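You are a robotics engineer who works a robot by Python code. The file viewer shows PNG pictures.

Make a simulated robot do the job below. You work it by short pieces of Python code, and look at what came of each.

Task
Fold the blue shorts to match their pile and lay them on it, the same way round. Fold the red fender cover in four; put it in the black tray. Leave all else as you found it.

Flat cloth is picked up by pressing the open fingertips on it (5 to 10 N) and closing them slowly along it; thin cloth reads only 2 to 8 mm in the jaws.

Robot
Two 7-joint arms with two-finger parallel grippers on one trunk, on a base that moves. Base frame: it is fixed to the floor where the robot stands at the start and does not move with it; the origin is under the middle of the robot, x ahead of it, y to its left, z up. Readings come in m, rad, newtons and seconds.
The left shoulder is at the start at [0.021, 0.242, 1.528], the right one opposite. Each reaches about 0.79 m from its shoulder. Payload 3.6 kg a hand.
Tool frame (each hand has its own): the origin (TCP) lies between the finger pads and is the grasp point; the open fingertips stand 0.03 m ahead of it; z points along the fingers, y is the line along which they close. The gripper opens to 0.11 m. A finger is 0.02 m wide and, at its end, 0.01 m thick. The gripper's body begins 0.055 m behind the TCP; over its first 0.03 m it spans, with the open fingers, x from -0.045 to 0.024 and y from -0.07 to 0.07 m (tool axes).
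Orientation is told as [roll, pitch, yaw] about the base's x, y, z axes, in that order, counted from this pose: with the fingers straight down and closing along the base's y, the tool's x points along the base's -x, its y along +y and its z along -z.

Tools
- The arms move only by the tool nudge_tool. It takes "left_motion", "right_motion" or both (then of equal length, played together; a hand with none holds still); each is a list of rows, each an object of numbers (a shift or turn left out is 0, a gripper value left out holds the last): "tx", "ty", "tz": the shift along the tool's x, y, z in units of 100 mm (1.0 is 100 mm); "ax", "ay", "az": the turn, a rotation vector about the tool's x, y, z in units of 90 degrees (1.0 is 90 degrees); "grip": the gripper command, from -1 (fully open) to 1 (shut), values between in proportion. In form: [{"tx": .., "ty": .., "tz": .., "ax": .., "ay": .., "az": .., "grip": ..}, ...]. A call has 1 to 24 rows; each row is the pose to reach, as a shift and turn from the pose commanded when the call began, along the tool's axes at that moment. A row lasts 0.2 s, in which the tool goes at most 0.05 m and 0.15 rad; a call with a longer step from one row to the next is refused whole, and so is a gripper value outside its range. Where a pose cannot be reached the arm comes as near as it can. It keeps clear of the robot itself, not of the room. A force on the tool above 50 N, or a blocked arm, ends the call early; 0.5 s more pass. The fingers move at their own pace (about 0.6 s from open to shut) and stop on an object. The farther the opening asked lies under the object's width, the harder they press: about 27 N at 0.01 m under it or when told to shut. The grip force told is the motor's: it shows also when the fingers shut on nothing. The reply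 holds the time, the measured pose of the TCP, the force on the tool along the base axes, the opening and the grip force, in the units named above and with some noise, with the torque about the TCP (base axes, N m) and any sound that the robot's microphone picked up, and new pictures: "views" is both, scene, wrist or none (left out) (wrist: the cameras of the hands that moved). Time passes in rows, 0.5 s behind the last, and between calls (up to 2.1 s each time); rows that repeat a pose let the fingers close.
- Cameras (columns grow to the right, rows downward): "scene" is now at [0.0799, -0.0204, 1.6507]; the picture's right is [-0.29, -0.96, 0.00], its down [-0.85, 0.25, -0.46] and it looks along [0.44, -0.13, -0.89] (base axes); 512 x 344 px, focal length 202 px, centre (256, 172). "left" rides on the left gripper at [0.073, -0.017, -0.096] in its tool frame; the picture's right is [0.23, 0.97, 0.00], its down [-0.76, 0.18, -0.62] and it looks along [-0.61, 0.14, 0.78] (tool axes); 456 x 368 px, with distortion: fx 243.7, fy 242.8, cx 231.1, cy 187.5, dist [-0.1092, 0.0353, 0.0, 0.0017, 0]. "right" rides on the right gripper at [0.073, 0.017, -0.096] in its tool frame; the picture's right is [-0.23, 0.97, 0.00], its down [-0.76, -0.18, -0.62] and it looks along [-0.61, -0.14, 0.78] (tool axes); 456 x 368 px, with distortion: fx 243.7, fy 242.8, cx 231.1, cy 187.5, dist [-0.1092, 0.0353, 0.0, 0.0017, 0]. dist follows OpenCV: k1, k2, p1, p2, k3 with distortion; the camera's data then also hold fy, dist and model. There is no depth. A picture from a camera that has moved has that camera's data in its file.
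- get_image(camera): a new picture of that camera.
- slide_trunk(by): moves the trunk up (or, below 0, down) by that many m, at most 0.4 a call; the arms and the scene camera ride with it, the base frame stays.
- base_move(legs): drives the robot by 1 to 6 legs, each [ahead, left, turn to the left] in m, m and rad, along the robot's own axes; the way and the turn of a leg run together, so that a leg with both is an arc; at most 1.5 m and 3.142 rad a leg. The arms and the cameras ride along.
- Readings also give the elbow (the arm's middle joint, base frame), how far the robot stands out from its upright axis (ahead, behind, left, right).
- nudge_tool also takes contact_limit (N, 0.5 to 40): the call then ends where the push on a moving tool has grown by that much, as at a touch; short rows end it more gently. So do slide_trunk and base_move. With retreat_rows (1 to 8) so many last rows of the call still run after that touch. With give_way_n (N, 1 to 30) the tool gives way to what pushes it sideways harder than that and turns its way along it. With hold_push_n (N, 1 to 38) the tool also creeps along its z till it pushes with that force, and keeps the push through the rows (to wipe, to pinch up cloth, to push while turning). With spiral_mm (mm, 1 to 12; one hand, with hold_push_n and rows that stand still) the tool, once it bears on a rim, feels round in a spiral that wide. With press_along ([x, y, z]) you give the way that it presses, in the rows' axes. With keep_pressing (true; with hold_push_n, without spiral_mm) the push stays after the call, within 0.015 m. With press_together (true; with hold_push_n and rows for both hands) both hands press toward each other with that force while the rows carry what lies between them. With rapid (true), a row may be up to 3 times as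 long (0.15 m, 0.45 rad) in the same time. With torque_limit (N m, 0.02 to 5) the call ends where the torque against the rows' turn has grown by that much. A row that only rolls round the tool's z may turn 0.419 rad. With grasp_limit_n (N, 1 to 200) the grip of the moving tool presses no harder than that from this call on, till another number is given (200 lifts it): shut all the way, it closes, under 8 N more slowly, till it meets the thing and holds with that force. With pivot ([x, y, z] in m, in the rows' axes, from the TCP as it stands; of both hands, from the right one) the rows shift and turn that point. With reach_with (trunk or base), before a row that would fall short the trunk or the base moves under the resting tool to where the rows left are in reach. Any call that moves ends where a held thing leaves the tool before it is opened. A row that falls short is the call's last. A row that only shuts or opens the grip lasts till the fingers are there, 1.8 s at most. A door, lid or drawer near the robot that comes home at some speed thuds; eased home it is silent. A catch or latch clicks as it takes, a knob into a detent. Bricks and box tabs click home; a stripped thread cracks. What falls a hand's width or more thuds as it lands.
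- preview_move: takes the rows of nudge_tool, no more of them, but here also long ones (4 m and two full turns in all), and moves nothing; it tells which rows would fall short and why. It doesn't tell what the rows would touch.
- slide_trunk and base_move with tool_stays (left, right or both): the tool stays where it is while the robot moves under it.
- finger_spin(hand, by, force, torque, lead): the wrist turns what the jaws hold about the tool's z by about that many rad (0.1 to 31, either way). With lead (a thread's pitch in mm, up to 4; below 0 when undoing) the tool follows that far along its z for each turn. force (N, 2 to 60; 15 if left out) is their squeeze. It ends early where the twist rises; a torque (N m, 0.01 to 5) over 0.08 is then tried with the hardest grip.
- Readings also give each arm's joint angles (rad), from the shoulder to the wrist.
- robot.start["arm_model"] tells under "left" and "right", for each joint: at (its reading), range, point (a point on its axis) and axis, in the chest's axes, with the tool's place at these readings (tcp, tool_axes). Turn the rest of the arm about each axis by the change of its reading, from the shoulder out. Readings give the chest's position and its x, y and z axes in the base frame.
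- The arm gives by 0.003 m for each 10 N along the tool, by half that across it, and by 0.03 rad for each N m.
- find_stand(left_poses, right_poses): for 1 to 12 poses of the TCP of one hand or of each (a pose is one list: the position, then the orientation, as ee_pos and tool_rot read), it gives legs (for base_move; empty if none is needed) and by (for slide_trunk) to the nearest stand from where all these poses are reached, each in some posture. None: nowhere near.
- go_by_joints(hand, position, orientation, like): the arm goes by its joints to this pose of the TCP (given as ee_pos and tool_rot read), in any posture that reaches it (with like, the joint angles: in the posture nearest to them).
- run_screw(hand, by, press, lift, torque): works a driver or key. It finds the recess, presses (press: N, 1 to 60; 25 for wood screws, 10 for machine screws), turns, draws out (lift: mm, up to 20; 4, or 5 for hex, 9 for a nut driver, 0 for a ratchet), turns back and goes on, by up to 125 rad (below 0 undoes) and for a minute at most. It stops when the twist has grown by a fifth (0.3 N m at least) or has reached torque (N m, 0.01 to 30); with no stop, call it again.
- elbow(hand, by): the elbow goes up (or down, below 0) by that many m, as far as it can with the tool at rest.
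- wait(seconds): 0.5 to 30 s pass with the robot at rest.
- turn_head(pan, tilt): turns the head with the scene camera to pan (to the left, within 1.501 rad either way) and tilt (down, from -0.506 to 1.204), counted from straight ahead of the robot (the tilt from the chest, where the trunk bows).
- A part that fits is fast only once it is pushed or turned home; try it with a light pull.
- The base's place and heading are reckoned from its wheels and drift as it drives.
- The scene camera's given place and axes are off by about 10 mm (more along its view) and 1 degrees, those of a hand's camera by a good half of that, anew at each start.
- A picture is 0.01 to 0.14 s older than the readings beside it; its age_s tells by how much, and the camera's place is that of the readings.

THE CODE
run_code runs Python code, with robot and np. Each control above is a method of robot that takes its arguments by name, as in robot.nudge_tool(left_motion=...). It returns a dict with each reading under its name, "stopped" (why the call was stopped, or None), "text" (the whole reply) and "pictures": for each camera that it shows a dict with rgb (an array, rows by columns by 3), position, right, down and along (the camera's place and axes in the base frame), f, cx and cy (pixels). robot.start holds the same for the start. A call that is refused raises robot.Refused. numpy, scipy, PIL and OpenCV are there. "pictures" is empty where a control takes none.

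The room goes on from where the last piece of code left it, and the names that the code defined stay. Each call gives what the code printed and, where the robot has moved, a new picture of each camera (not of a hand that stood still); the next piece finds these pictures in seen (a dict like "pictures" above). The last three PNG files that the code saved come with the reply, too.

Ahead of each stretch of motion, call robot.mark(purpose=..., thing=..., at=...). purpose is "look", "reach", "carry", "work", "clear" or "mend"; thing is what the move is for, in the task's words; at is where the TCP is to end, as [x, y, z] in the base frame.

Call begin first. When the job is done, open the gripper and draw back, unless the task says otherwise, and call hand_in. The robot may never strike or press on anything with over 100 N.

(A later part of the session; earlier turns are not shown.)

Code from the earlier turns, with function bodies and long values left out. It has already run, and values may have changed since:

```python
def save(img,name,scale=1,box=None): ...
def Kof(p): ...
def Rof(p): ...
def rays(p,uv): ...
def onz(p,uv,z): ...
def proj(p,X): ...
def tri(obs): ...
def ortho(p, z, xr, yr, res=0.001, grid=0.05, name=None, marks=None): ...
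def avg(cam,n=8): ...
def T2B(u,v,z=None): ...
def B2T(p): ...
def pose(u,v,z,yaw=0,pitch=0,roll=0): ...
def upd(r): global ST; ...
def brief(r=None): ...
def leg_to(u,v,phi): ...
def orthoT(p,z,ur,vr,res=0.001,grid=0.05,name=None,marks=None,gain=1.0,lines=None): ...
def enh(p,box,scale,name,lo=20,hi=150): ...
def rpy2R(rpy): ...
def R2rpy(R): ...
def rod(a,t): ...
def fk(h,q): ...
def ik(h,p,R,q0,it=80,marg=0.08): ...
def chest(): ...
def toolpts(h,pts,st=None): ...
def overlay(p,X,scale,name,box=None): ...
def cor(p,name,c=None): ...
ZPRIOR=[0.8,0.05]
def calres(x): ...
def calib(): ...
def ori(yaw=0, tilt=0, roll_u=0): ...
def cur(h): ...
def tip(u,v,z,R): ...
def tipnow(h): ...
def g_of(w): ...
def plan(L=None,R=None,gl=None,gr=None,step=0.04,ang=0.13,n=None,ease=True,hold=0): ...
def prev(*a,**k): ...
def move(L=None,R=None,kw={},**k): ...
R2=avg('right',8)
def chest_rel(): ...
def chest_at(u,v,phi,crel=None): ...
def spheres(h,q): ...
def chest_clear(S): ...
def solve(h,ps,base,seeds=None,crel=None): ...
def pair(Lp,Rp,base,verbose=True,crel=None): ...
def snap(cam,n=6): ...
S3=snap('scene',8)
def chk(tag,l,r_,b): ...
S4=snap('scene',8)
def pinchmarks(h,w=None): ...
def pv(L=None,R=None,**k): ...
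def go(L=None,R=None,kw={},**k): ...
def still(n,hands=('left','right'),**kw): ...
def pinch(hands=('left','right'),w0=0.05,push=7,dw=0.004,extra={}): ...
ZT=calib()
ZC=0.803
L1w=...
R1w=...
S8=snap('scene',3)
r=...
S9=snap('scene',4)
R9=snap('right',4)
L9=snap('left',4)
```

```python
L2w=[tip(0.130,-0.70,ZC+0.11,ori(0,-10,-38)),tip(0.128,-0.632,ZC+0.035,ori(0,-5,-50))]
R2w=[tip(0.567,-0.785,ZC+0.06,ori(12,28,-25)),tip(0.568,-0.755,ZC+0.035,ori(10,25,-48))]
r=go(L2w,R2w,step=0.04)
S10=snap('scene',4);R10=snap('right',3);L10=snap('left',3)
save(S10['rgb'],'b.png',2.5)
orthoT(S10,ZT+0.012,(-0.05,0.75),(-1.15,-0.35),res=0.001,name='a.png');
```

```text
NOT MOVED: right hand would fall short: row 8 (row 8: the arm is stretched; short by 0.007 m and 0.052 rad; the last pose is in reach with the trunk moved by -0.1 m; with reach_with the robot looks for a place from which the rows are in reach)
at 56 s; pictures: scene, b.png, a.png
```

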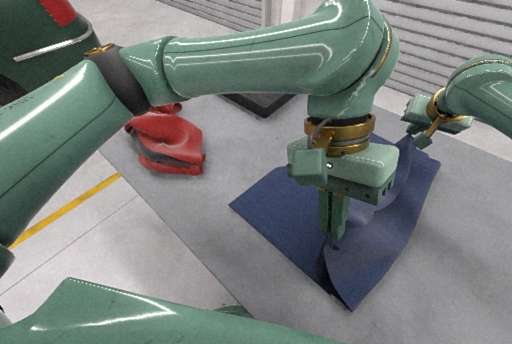

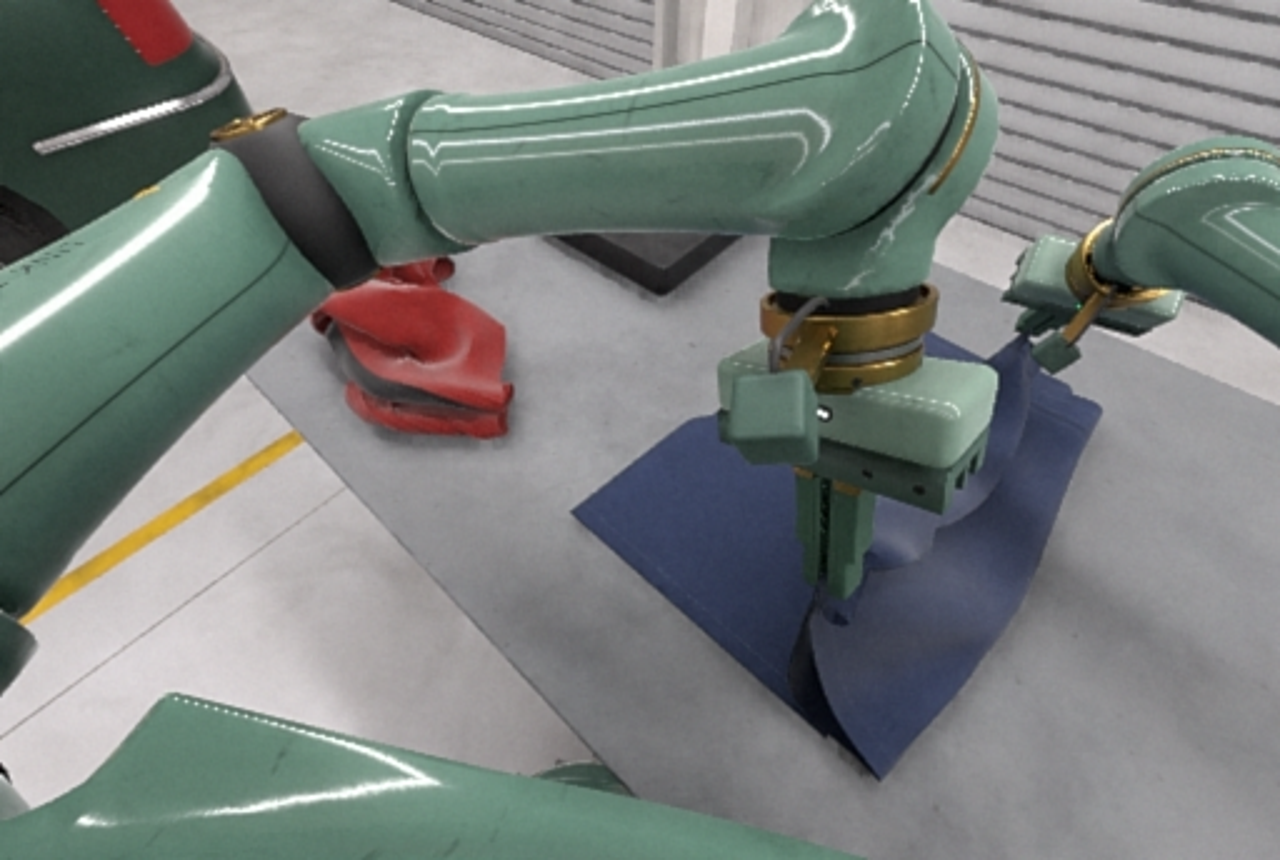

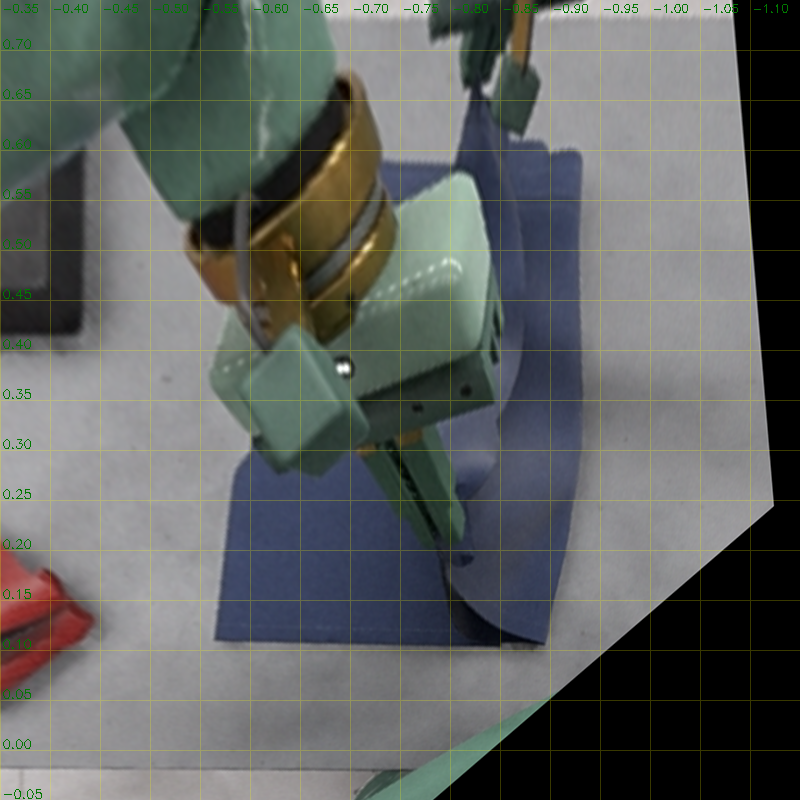

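```python
def lowest(h,ps):
    B=[[x,y,z] for x in(-0.045,0.024) for y in(-0.07,0.07) for z in(-0.055,-0.085)]+[[x,y,-0.12] for x in(-0.045,0.03) for y in(-0.075,0.075)]
    z=(ps[0]+np.array(B)@ps[1].T)[:,2].min(); c=(ps[0]+ps[1]@np.array([0.08,-0.017 if h=='left' else 0.017,-0.1]))[2]-0.027
    return round(z,3),round(c,3)
R2w=[tip(0.567,-0.785,ZC+0.06,ori(12,32,-25)),tip(0.568,-0.755,ZC+0.035,ori(10,33,-45))]
print(lowest('left',L2w[-1]),lowest('right',R2w[-1]))
r=go(L2w,R2w,step=0.04)
S10=snap('scene',4);R10=snap('right',3);L10=snap('left',3)
save(S10['rgb'],'b.png',2.5)
orthoT(S10,ZT+0.012,(-0.05,0.75),(-1.15,-0.35),res=0.001,name='a.png');
```

```text
(np.float64(0.836), np.float64(0.912)) (np.float64(0.839), np.float64(0.862))
stopped: None | t 57.8 base [0.4419, -0.784, 0.742] T [-0.1554 -0.8636]
left T [ 0.1303 -0.6092] z 0.8566 rot [-0.873, 0.056, 0.159] F [1.1, 0.1, 0.6] w 0.0036 gf 26.5 elb [-0.1219 -0.361 ] 0.9491
right T [ 0.5516 -0.7392] z 0.8587 rot [-0.813, -0.291, 0.764] F [1.9, 0.4, -0.7] w 0.0027 gf 26.8 elb [ 0.3072 -0.8877] 1.037
["left joints allow a turn about the tool's z of: [4.712, -2.793]", "right joints allow a turn about the tool's z of: [1.571, -4.363]"]
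at 58 s; pictures: scene, right, left, b.png, a.png
```

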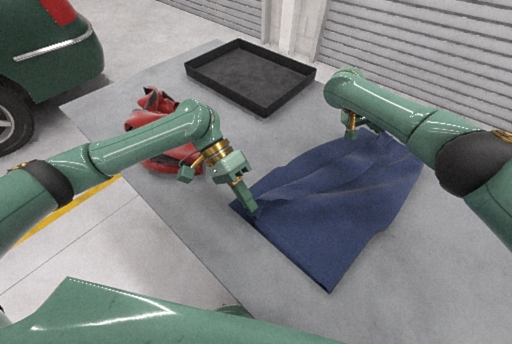

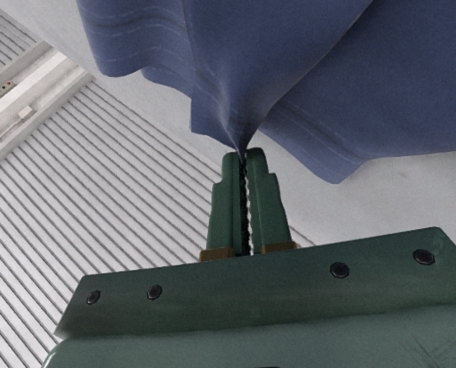

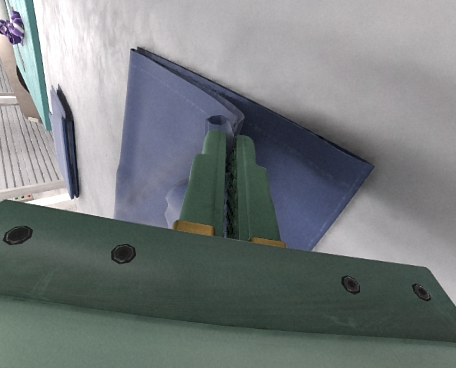

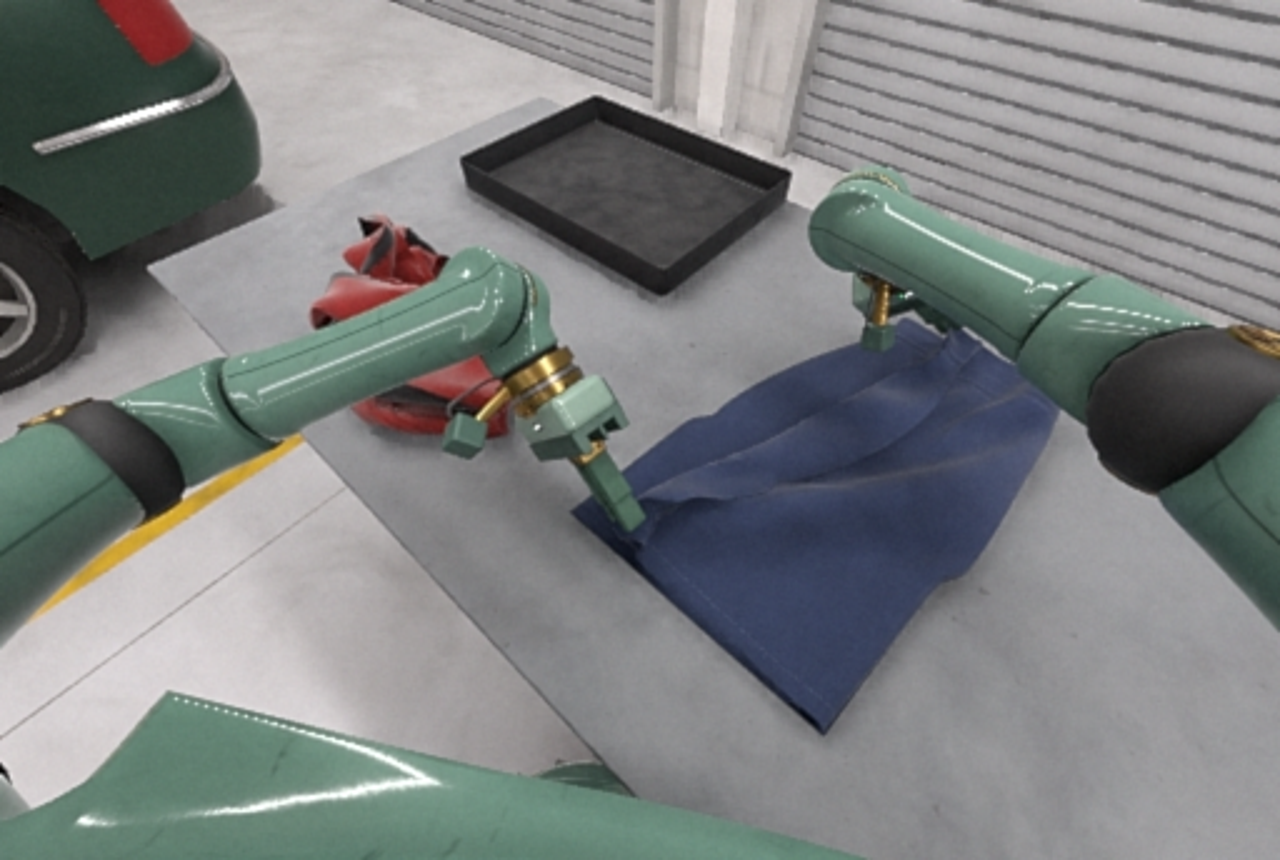

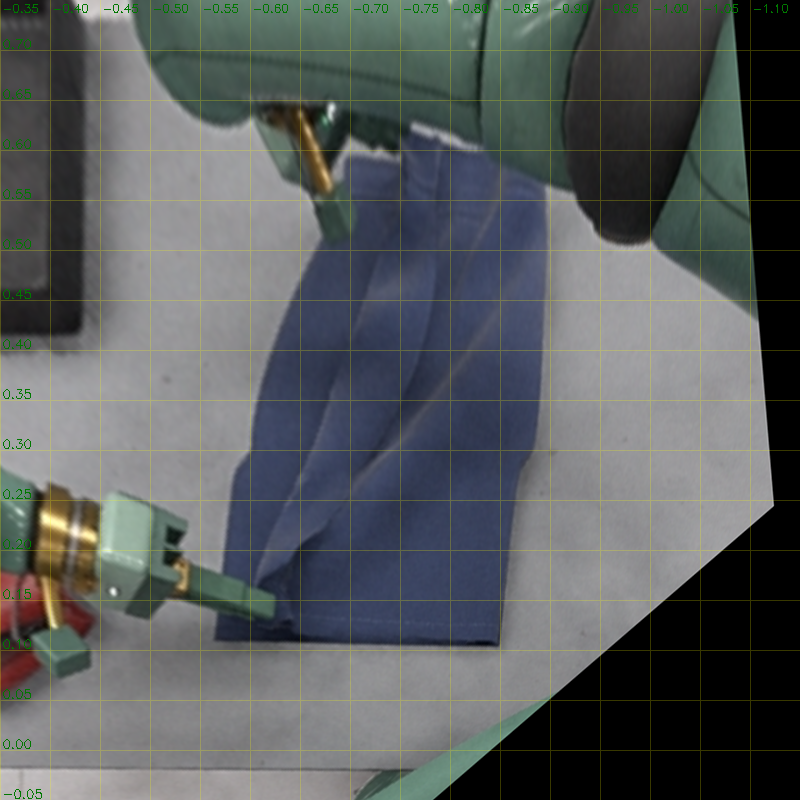

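```python
robot.mark(purpose='clear',thing='blue shorts',at=list(T2B(0.15,-0.55,0.93)))
Lw=[tip(0.128,-0.630,ZC+0.028,ori(0,-5,-50))];Rw=[tip(0.568,-0.752,ZC+0.030,ori(10,33,-45))]
o1=plan(Lw,Rw,n=3,ease=False)
for h in o1:
    for r_ in o1[h][1:]: r_['grip']=g_of(0.035)
L3=Lw+[tip(0.128,-0.585,ZC+0.03,ori(0,-5,-45)),tip(0.135,-0.55,ZC+0.06,ori(0,-3,-30)),tip(0.16,-0.55,ZC+0.10,ori(0,0,-10))]
R3=Rw+[tip(0.566,-0.715,ZC+0.032,ori(10,36,-30)),tip(0.555,-0.69,ZC+0.06,ori(10,36,-15)),tip(0.52,-0.70,ZC+0.10,ori(10,30,0))]
print(pv(L3,R3))
r=upd(robot.nudge_tool(**o1)); brief(r)
r=go(L3[1:],R3[1:],step=0.03)
S11=snap('scene',6);R11=snap('right',3);L11=snap('left',3)
enh(S11,(200,100,450,320),5,'b.png',10,170)
orthoT(S11,ZT+0.012,(-0.05,0.75),(-1.15,-0.35),res=0.001,name='a.png',gain=1.5);
```

```text
every row is in reach
stopped: None | t 59.0 base [0.4419, -0.784, 0.742] T [-0.1554 -0.8636]
left T [ 0.131  -0.6073] z 0.8508 rot [-0.873, 0.058, 0.159] F [0.7, 0.4, 0.6] w 0.0348 gf 0.1 elb [-0.1224 -0.362 ] 0.947
right T [ 0.5516 -0.7361] z 0.8521 rot [-0.814, -0.281, 0.764] F [1.8, 0.6, -0.5] w 0.0348 gf 0.0 elb [ 0.3022 -0.8784] 1.0352
stopped: None | t 61.2 base [0.4419, -0.784, 0.742] T [-0.1554 -0.8636]
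left T [ 0.1596 -0.5447] z 0.9324 rot [-0.171, 0.0, 0.234] F [0.0, 0.6, 0.1] w 0.0348 gf 0.1 elb [-0.0613 -0.3344] 1.0581
right T [ 0.5054 -0.7029] z 0.9295 rot [0.002, -0.524, 0.394] F [0.4, 0.7, -1.0] w 0.0348 gf 0.0 elb [ 0.3455 -0.9975] 1.0509
["left joints allow a turn about the tool's z of: [5.061, -2.443]", "right joints allow a turn about the tool's z of: [1.222, -4.887]"]
at 61 s; pictures: scene, right, left, b.png, a.png
```

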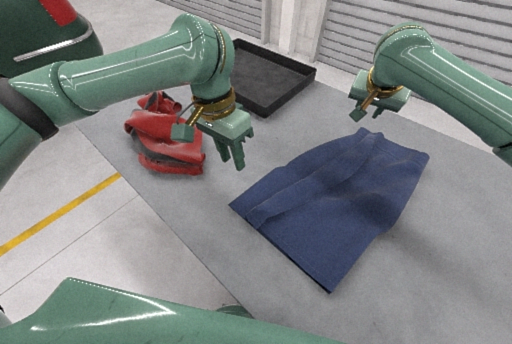

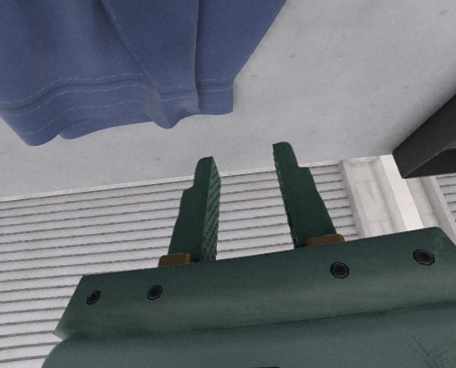

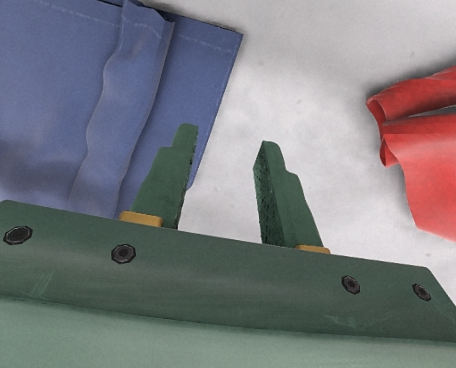

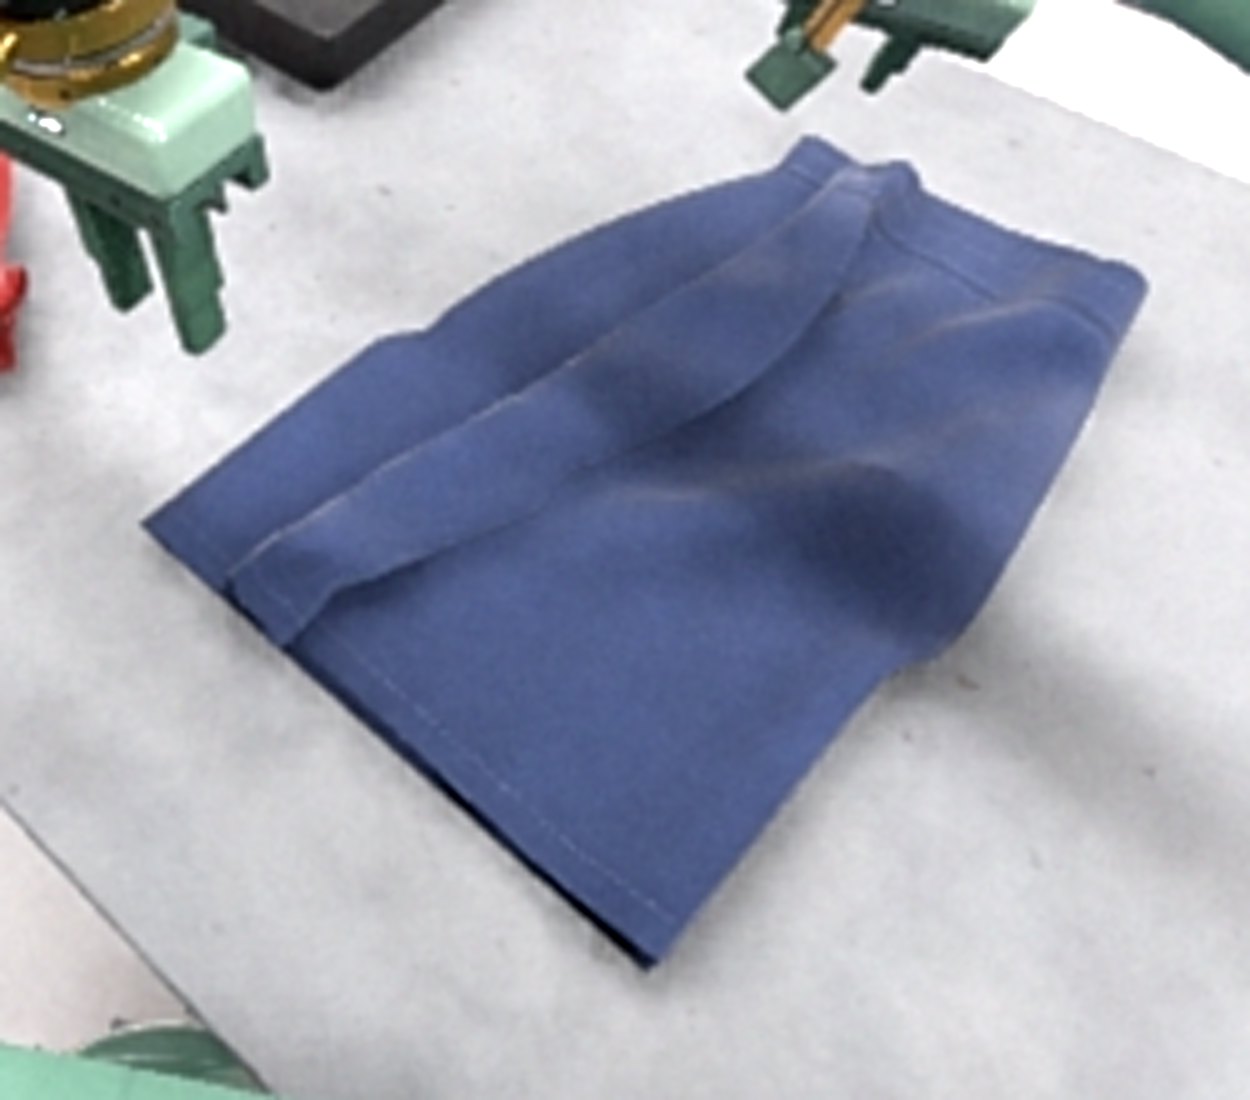

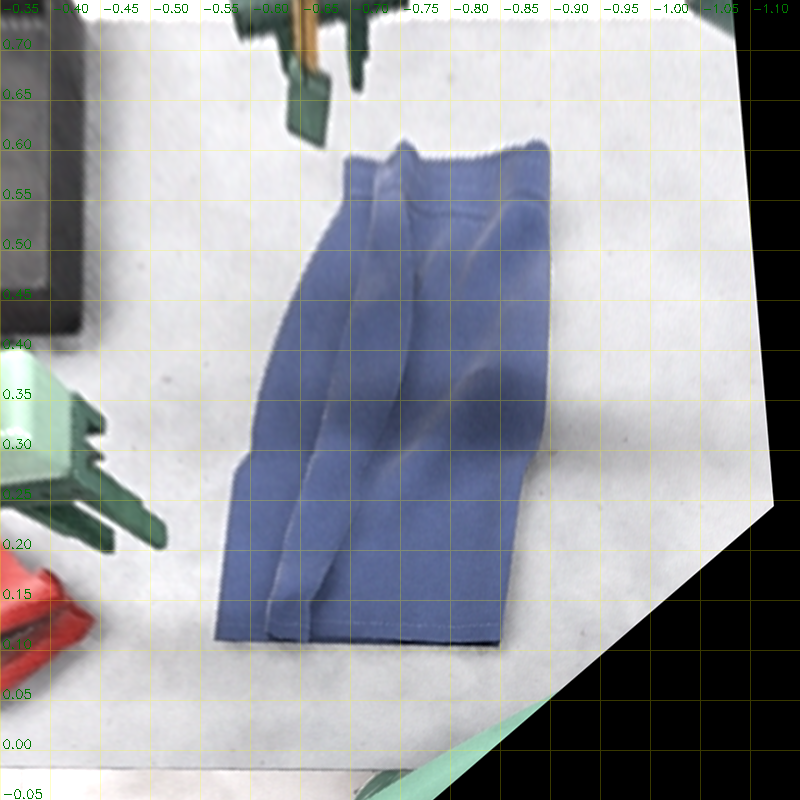

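```python
robot.mark(purpose='mend',thing='blue shorts (folded-back side edge)',at=list(T2B(0.18,-0.715,0.84)))
RL=ori(71,0);RR=ori(79,0)
Lw=[tip(0.175,-0.69,0.875,ori(55,0)),tip(0.18,-0.715,0.828,RL)]
Rw=[tip(0.44,-0.775,0.875,ori(63,6)),tip(0.42,-0.79,0.828,RR)]
print(pv(Lw+[tip(0.18,-0.715,0.81,RL),tip(0.205,-0.56,0.81,RL)],Rw+[tip(0.42,-0.79,0.81,RR),tip(0.45,-0.62,0.81,ori(72,0))]))
r=go(Lw,Rw,gl=0.11,gr=0.11)
R12=snap('right',3);L12=snap('left',3)
orthoT(R12,0.812,(0.3,0.62),(-0.9,-0.55),res=0.0005,name='r.png',lines=pinchmarks('right'),gain=1.4);
orthoT(L12,0.812,(0.05,0.35),(-0.85,-0.5),res=0.0005,name='l.png',lines=pinchmarks('left'),gain=1.2);
```

```text
every row is in reach
stopped: None | t 64.0 base [0.4419, -0.784, 0.742] T [-0.1554 -0.8636]
left T [ 0.1797 -0.7151] z 0.8591 rot [-0.002, 0.007, 1.468] F [-0.3, 0.4, -0.5] w 0.1098 gf 0.1 elb [ 0.0745 -0.453 ] 1.1152
right T [ 0.4203 -0.7904] z 0.8574 rot [-0.005, 0.0, 1.614] F [-0.1, 0.2, -0.2] w 0.1098 gf 0.0 elb [ 0.3374 -1.0674] 1.0262
["left joints allow a turn about the tool's z of: [6.283, 0.0]", "right joints allow a turn about the tool's z of: [2.443, -4.014]"]
at 64 s; pictures: scene, right, left, r.png, l.png
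```

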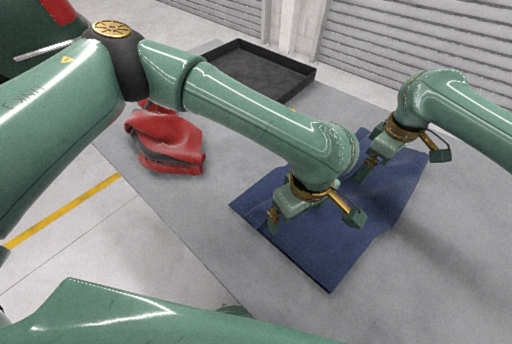

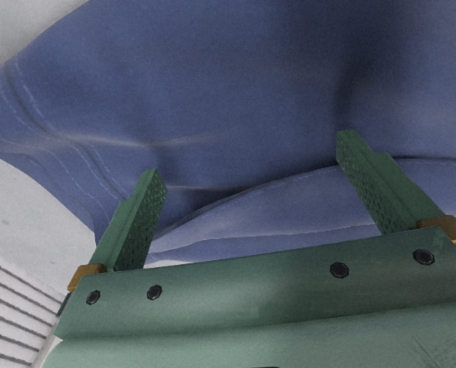

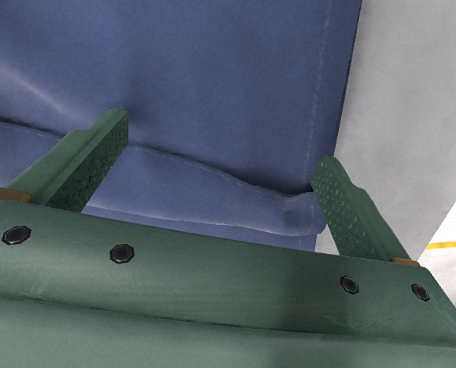

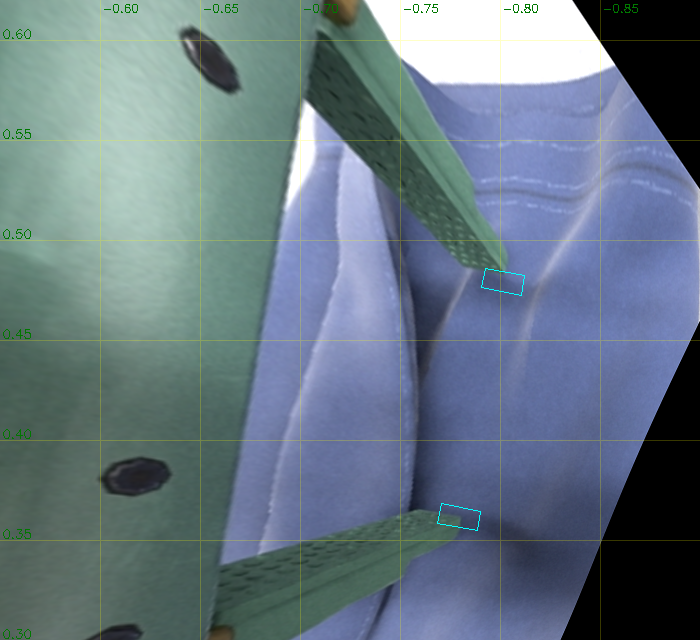

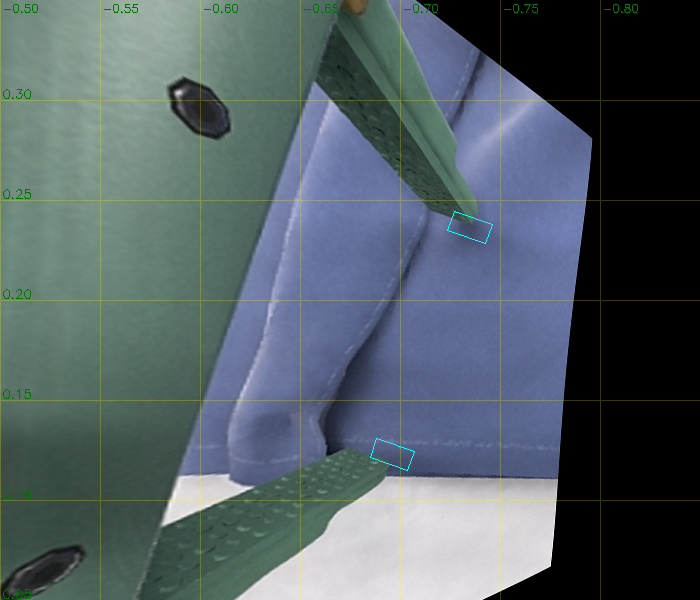

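```python
r=go([tip(0.186,-0.719,0.800,RL)],[tip(0.42,-0.792,0.800,RR)],kw=dict(contact_limit=2),n=8,ease=False)
print(tipnow('left'),tipnow('right'))
```

```text
stopped: stopped in row 8 (left hand): the force on the tool changed by as much as was asked; the commanded pose now lies on the row's line, as far along as the tool got | t 66.1 base [0.4419, -0.784, 0.742] T [-0.1554 -0.8636]
left T [ 0.1848 -0.7184] z 0.8367 rot [-0.004, 0.0, 1.466] F [-0.8, 0.2, 1.4] w 0.1098 gf 0.0 elb [ 0.0774 -0.4586] 1.0991
right T [ 0.42   -0.7913] z 0.8365 rot [-0.002, 0.0, 1.602] F [0.8, 0.6, 1.4] w 0.1098 gf 0.0 elb [ 0.3332 -1.0683] 1.0151
["left joints allow a turn about the tool's z of: [6.283, 0.0]", "right joints allow a turn about the tool's z of: [2.443, -3.84]", "stopped in row 8 (left hand): the force on the tool changed by as much as was asked; the commanded pose now lies on the row's line, as far along as the tool got"]
[ 0.1849 -0.7185  0.8067] [ 0.4201 -0.7913  0.8065]
at 66 s; pictures: scene, right, left
```

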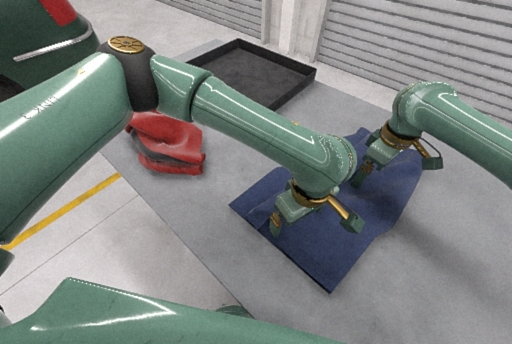

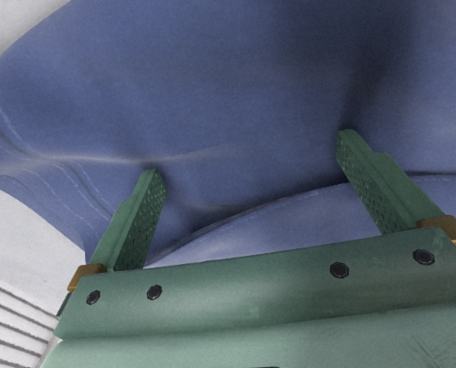

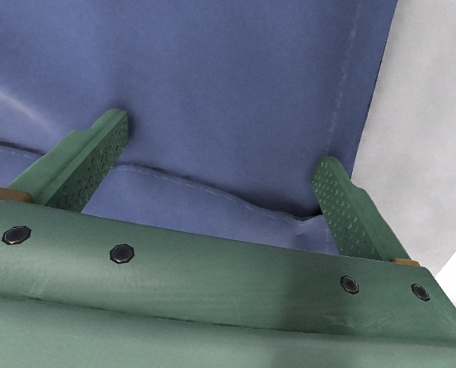

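```python
zs=0.8098
r=go([tip(0.186,-0.715,zs,RL),tip(0.197,-0.625,zs,RL)],[tip(0.421,-0.787,zs,RR),tip(0.436,-0.69,zs,ori(75,0))],step=0.012)
S13=snap('scene',5);enh(S13,(200,100,450,320),5,'b.png',10,170)
```

```text
stopped: None | t 68.6 base [0.4419, -0.784, 0.742] T [-0.1554 -0.8636]
left T [ 0.1972 -0.6246] z 0.8394 rot [0.002, -0.004, 1.466] F [-0.8, 0.0, -0.1] w 0.1098 gf 0.0 elb [ 0.0339 -0.3982] 1.1031
right T [ 0.436  -0.6899] z 0.8394 rot [0.009, -0.004, 1.538] F [-0.1, -0.6, 0.0] w 0.1098 gf 0.1 elb [ 0.3304 -0.9599] 1.0211
["left joints allow a turn about the tool's z of: [6.109, -0.349]", "right joints allow a turn about the tool's z of: [2.443, -3.665]"]
at 69 s; pictures: scene, right, left, b.png
```

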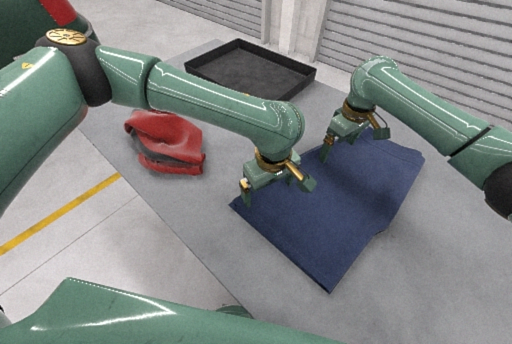

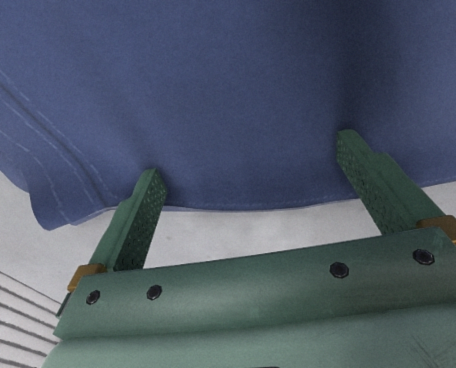

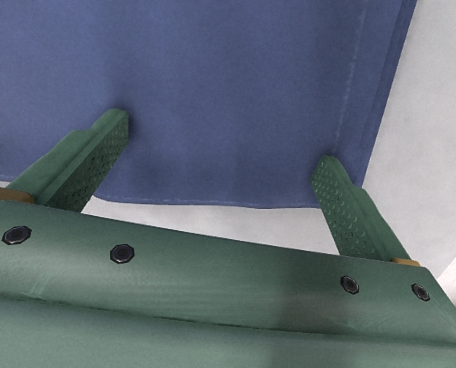

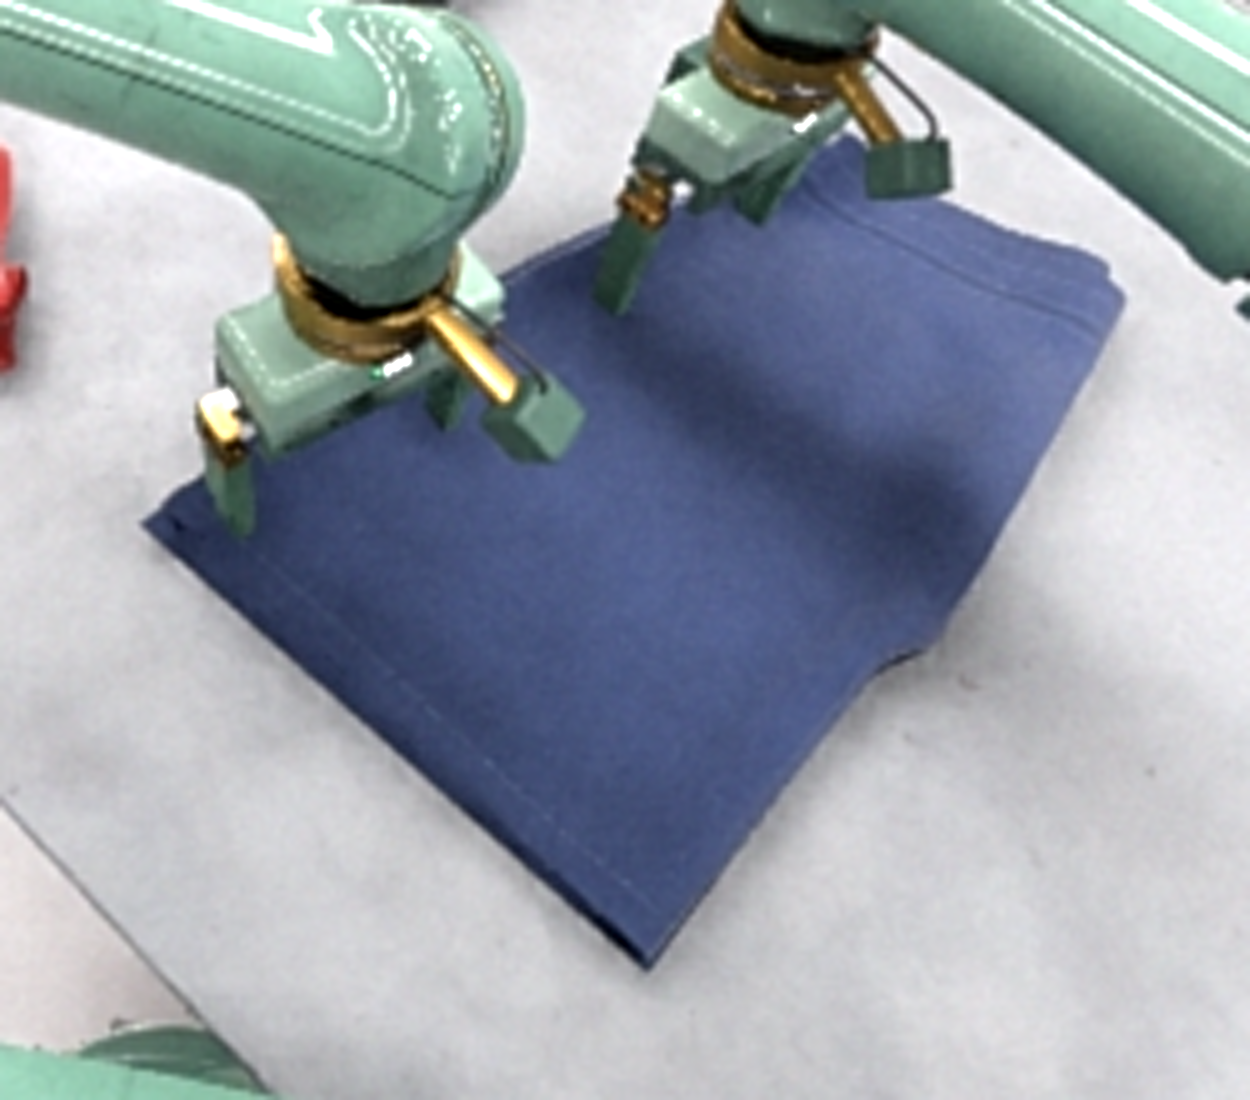

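```python
ZPRIOR[:]=[0.7985,0.001]
# more fingertip sightings for the scene camera with the trunk low
ZT=calib()
for p_,n_,nm in((S3,'scene','a'),(R2,'right','r'),(S4,'scene','b')):
    orthoT(cor(p_,n_),0.838,(0.25,0.72),(-1.6,-1.15),res=0.0005,name=nm+'.png',gain=1.6)
```

```text
{'scene': array([-0.0027,  0.0031, -0.0031, -0.011 ,  0.0055,  0.0046]), 'left': array([ 0.0018,  0.002 ,  0.0074, -0.0084, -0.0015, -0.008 ]), 'right': array([-0.0091, -0.0046, -0.0044,  0.0026, -0.0001, -0.0019])} 0.7976409545544928 sd z 0.000966856815284539
[-0.3  0.3 -0.3 -0.7  0.4  0.3  0.4  0.4  1.5 -0.9 -0.2 -0.9 -1.8 -0.9
 -0.9  0.3 -0.  -0.2 -0.9  0.3 -0.5  0.7  1.3  0.2 -1.1 -0.8  0.3 -0.1
 -0.9  0.5  0.6 -0.3 -0.4 -0.6  0.9 -1.4  0.9  1.1  0.8  0.5  0.7 -0.5
 -0.7 -0.5  0.2  0.5 -0.2  0.4 -0.1 -0.4  0.1 -0.9  1.7  0.9 -1.7 -0.2
 -0.5 -0.2  0.3  0.5  0.1  0.1 -0.9 -1.4  0.2 -0.   1.   0.8  0.3 -0. ]
at 69 s; pictures: a.png, r.png, b.png
```

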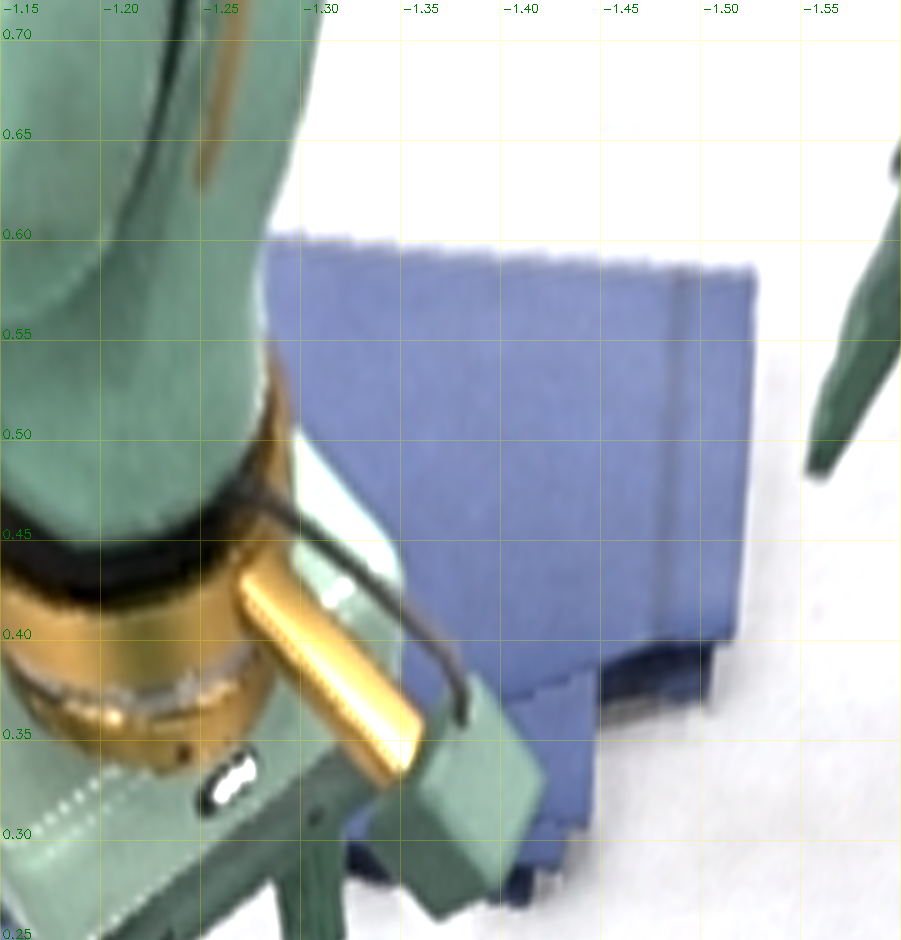

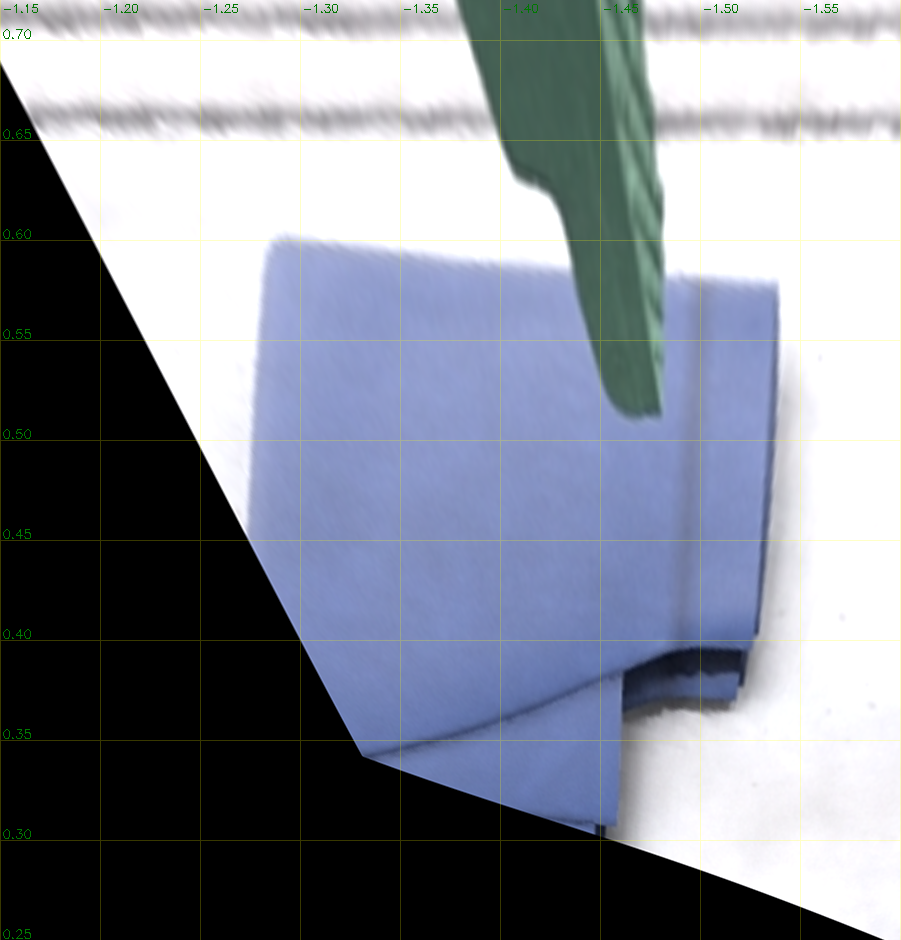

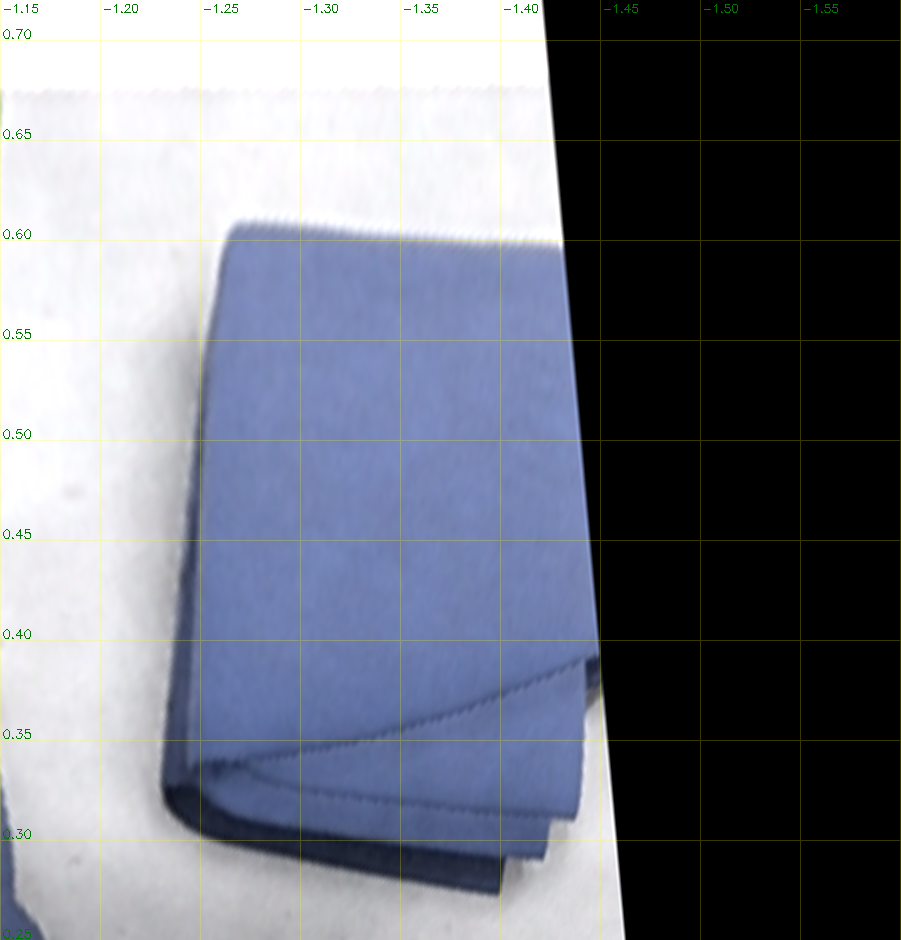

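```python
robot.mark(purpose='reach',thing='blue shorts (hems)',at=list(T2B(0.11,-0.6,0.835)))
Lw=[tip(0.197,-0.62,0.85,ori(68,2)),tip(0.13,-0.578,0.90,ori(30,25))]
Rw=[tip(0.43,-0.69,0.85,ori(72,2)),tip(0.236,-0.76,0.90,ori(30,25))]
Lw[-1]=tip(0.16,-0.56,0.90,ori(30,15)); Rw[-1]=tip(0.27,-0.745,0.90,ori(30,15))
r=go(Lw,Rw,gl=0.05,gr=0.05)
if r:
    r=upd(robot.base_move(legs=[leg_to(-0.29,-0.708,0)])); brief(r)
    S14=snap('scene',6);R14=snap('right',3);L14=snap('left',3)
    orthoT(S14,0.808,(-0.05,0.75),(-1.15,-0.35),res=0.001,name='a.png',gain=1.5);
    orthoT(R14,0.807,(0.03,0.33),(-0.98,-0.65),res=0.0005,name='r.png',gain=1.4);
    orthoT(L14,0.807,(0.03,0.33),(-0.78,-0.45),res=0.0005,name='l.png',gain=1.2);
```

```text
stopped: None | t 71.0 base [0.4419, -0.784, 0.742] T [-0.1554 -0.8636]
left T [ 0.1537 -0.5644] z 0.9286 rot [0.0, -0.26, 0.752] F [-0.4, 0.1, 0.4] w 0.0504 gf 0.0 elb [-0.0353 -0.3419] 1.1489
right T [ 0.2634 -0.7496] z 0.9295 rot [-0.004, -0.261, 0.754] F [0.2, 0.6, -0.6] w 0.0498 gf 0.0 elb [ 0.3545 -1.0291] 1.0949
["left joints allow a turn about the tool's z of: [5.585, -0.873]", "right joints allow a turn about the tool's z of: [0.698, -5.585]"]
stopped: None | t 72.9 base [0.2678, -0.6653, 0.24] T [-0.2982 -0.7086]
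left T [ 0.1189 -0.5942] z 0.9285 rot [0.002, -0.258, 0.244] F [-0.3, 0.3, 0.4] w 0.0504 gf 0.0 elb [ 0.0617 -0.3082] 1.149
right T [ 0.1258 -0.8092] z 0.9285 rot [-0.005, -0.258, 0.249] F [0.3, 0.2, -0.6] w 0.0498 gf 0.1 elb [ 0.0693 -1.0986] 1.0953
at 73 s; pictures: scene, right, left, a.png, r.png, l.png
```

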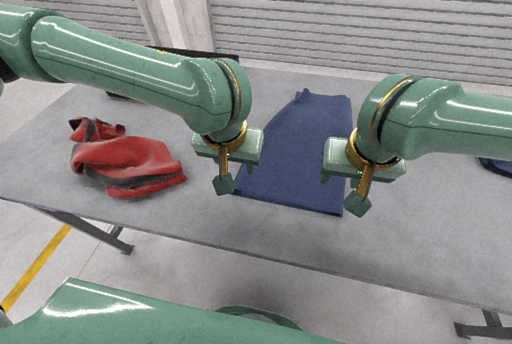

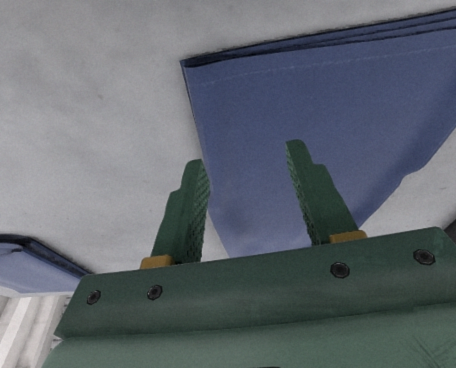

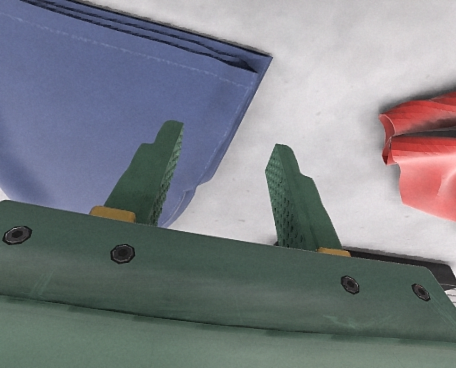

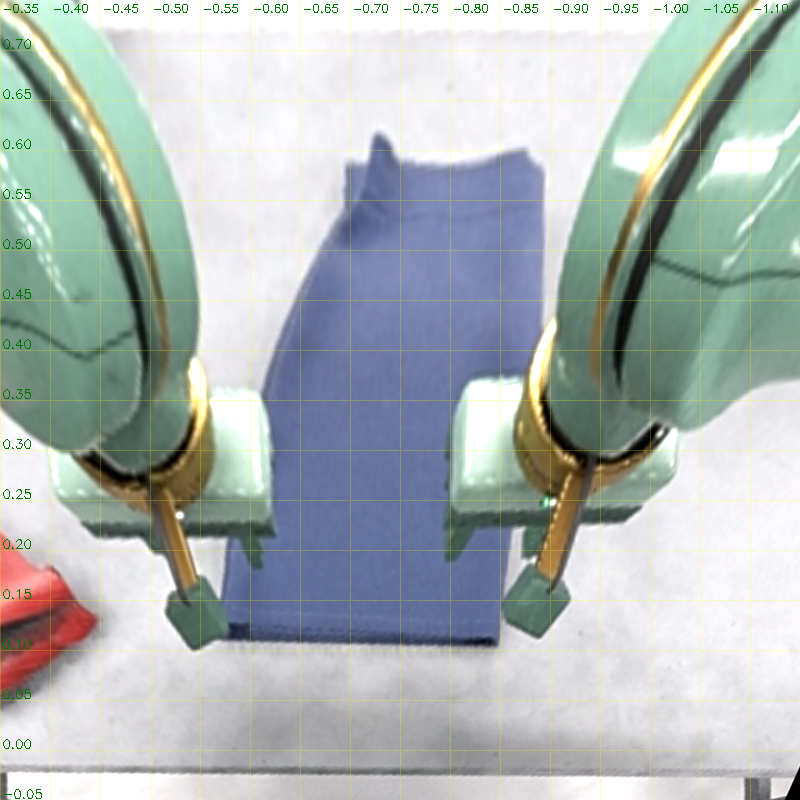

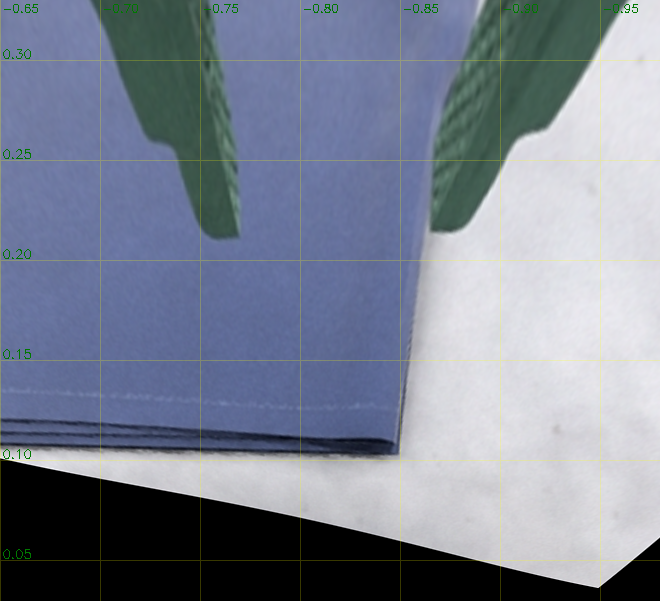

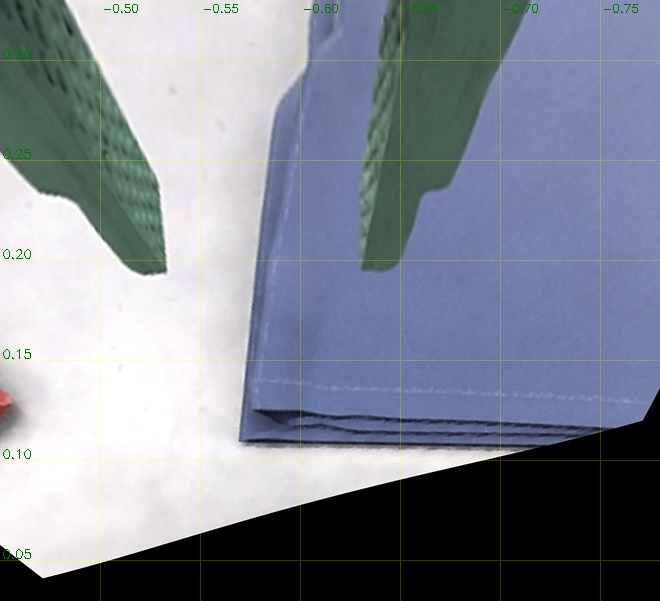

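```python
RH=ori(-1.5,25)
print(pv([tip(0.138,-0.616,0.83,RH),tip(0.138,-0.629,0.809,RH)],[tip(0.127,-0.812,0.83,RH),tip(0.127,-0.799,0.809,RH)]))
r=go([tip(0.137,-0.613,0.85,RH),tip(0.138,-0.616,0.822,RH)],[tip(0.128,-0.812,0.85,RH),tip(0.127,-0.812,0.822,RH)],step=0.03)
R15=snap('right',3);L15=snap('left',3)
orthoT(R15,0.808,(0.05,0.25),(-0.92,-0.7),res=0.0004,name='r.png',gain=1.4,lines=pinchmarks('right'));
orthoT(L15,0.808,(0.05,0.25),(-0.73,-0.51),res=0.0004,name='l.png',gain=1.2,lines=pinchmarks('left'));
```

```text
every row is in reach
stopped: None | t 74.5 base [0.2677, -0.6653, 0.24] T [-0.2983 -0.7086]
left T [ 0.1252 -0.6159] z 0.8493 rot [0.001, -0.442, 0.201] F [-0.5, 0.7, 0.9] w 0.0504 gf 0.0 elb [ 0.0733 -0.3336] 1.0869
right T [ 0.114  -0.8122] z 0.8496 rot [-0.002, -0.433, 0.208] F [0.3, 0.5, -0.4] w 0.0498 gf 0.1 elb [ 0.0552 -1.0984] 1.0339
["left joints allow a turn about the tool's z of: [5.585, -0.698]", "right joints allow a turn about the tool's z of: [0.524, -5.585]"]
at 75 s; pictures: scene, right, left, r.png, l.png
```

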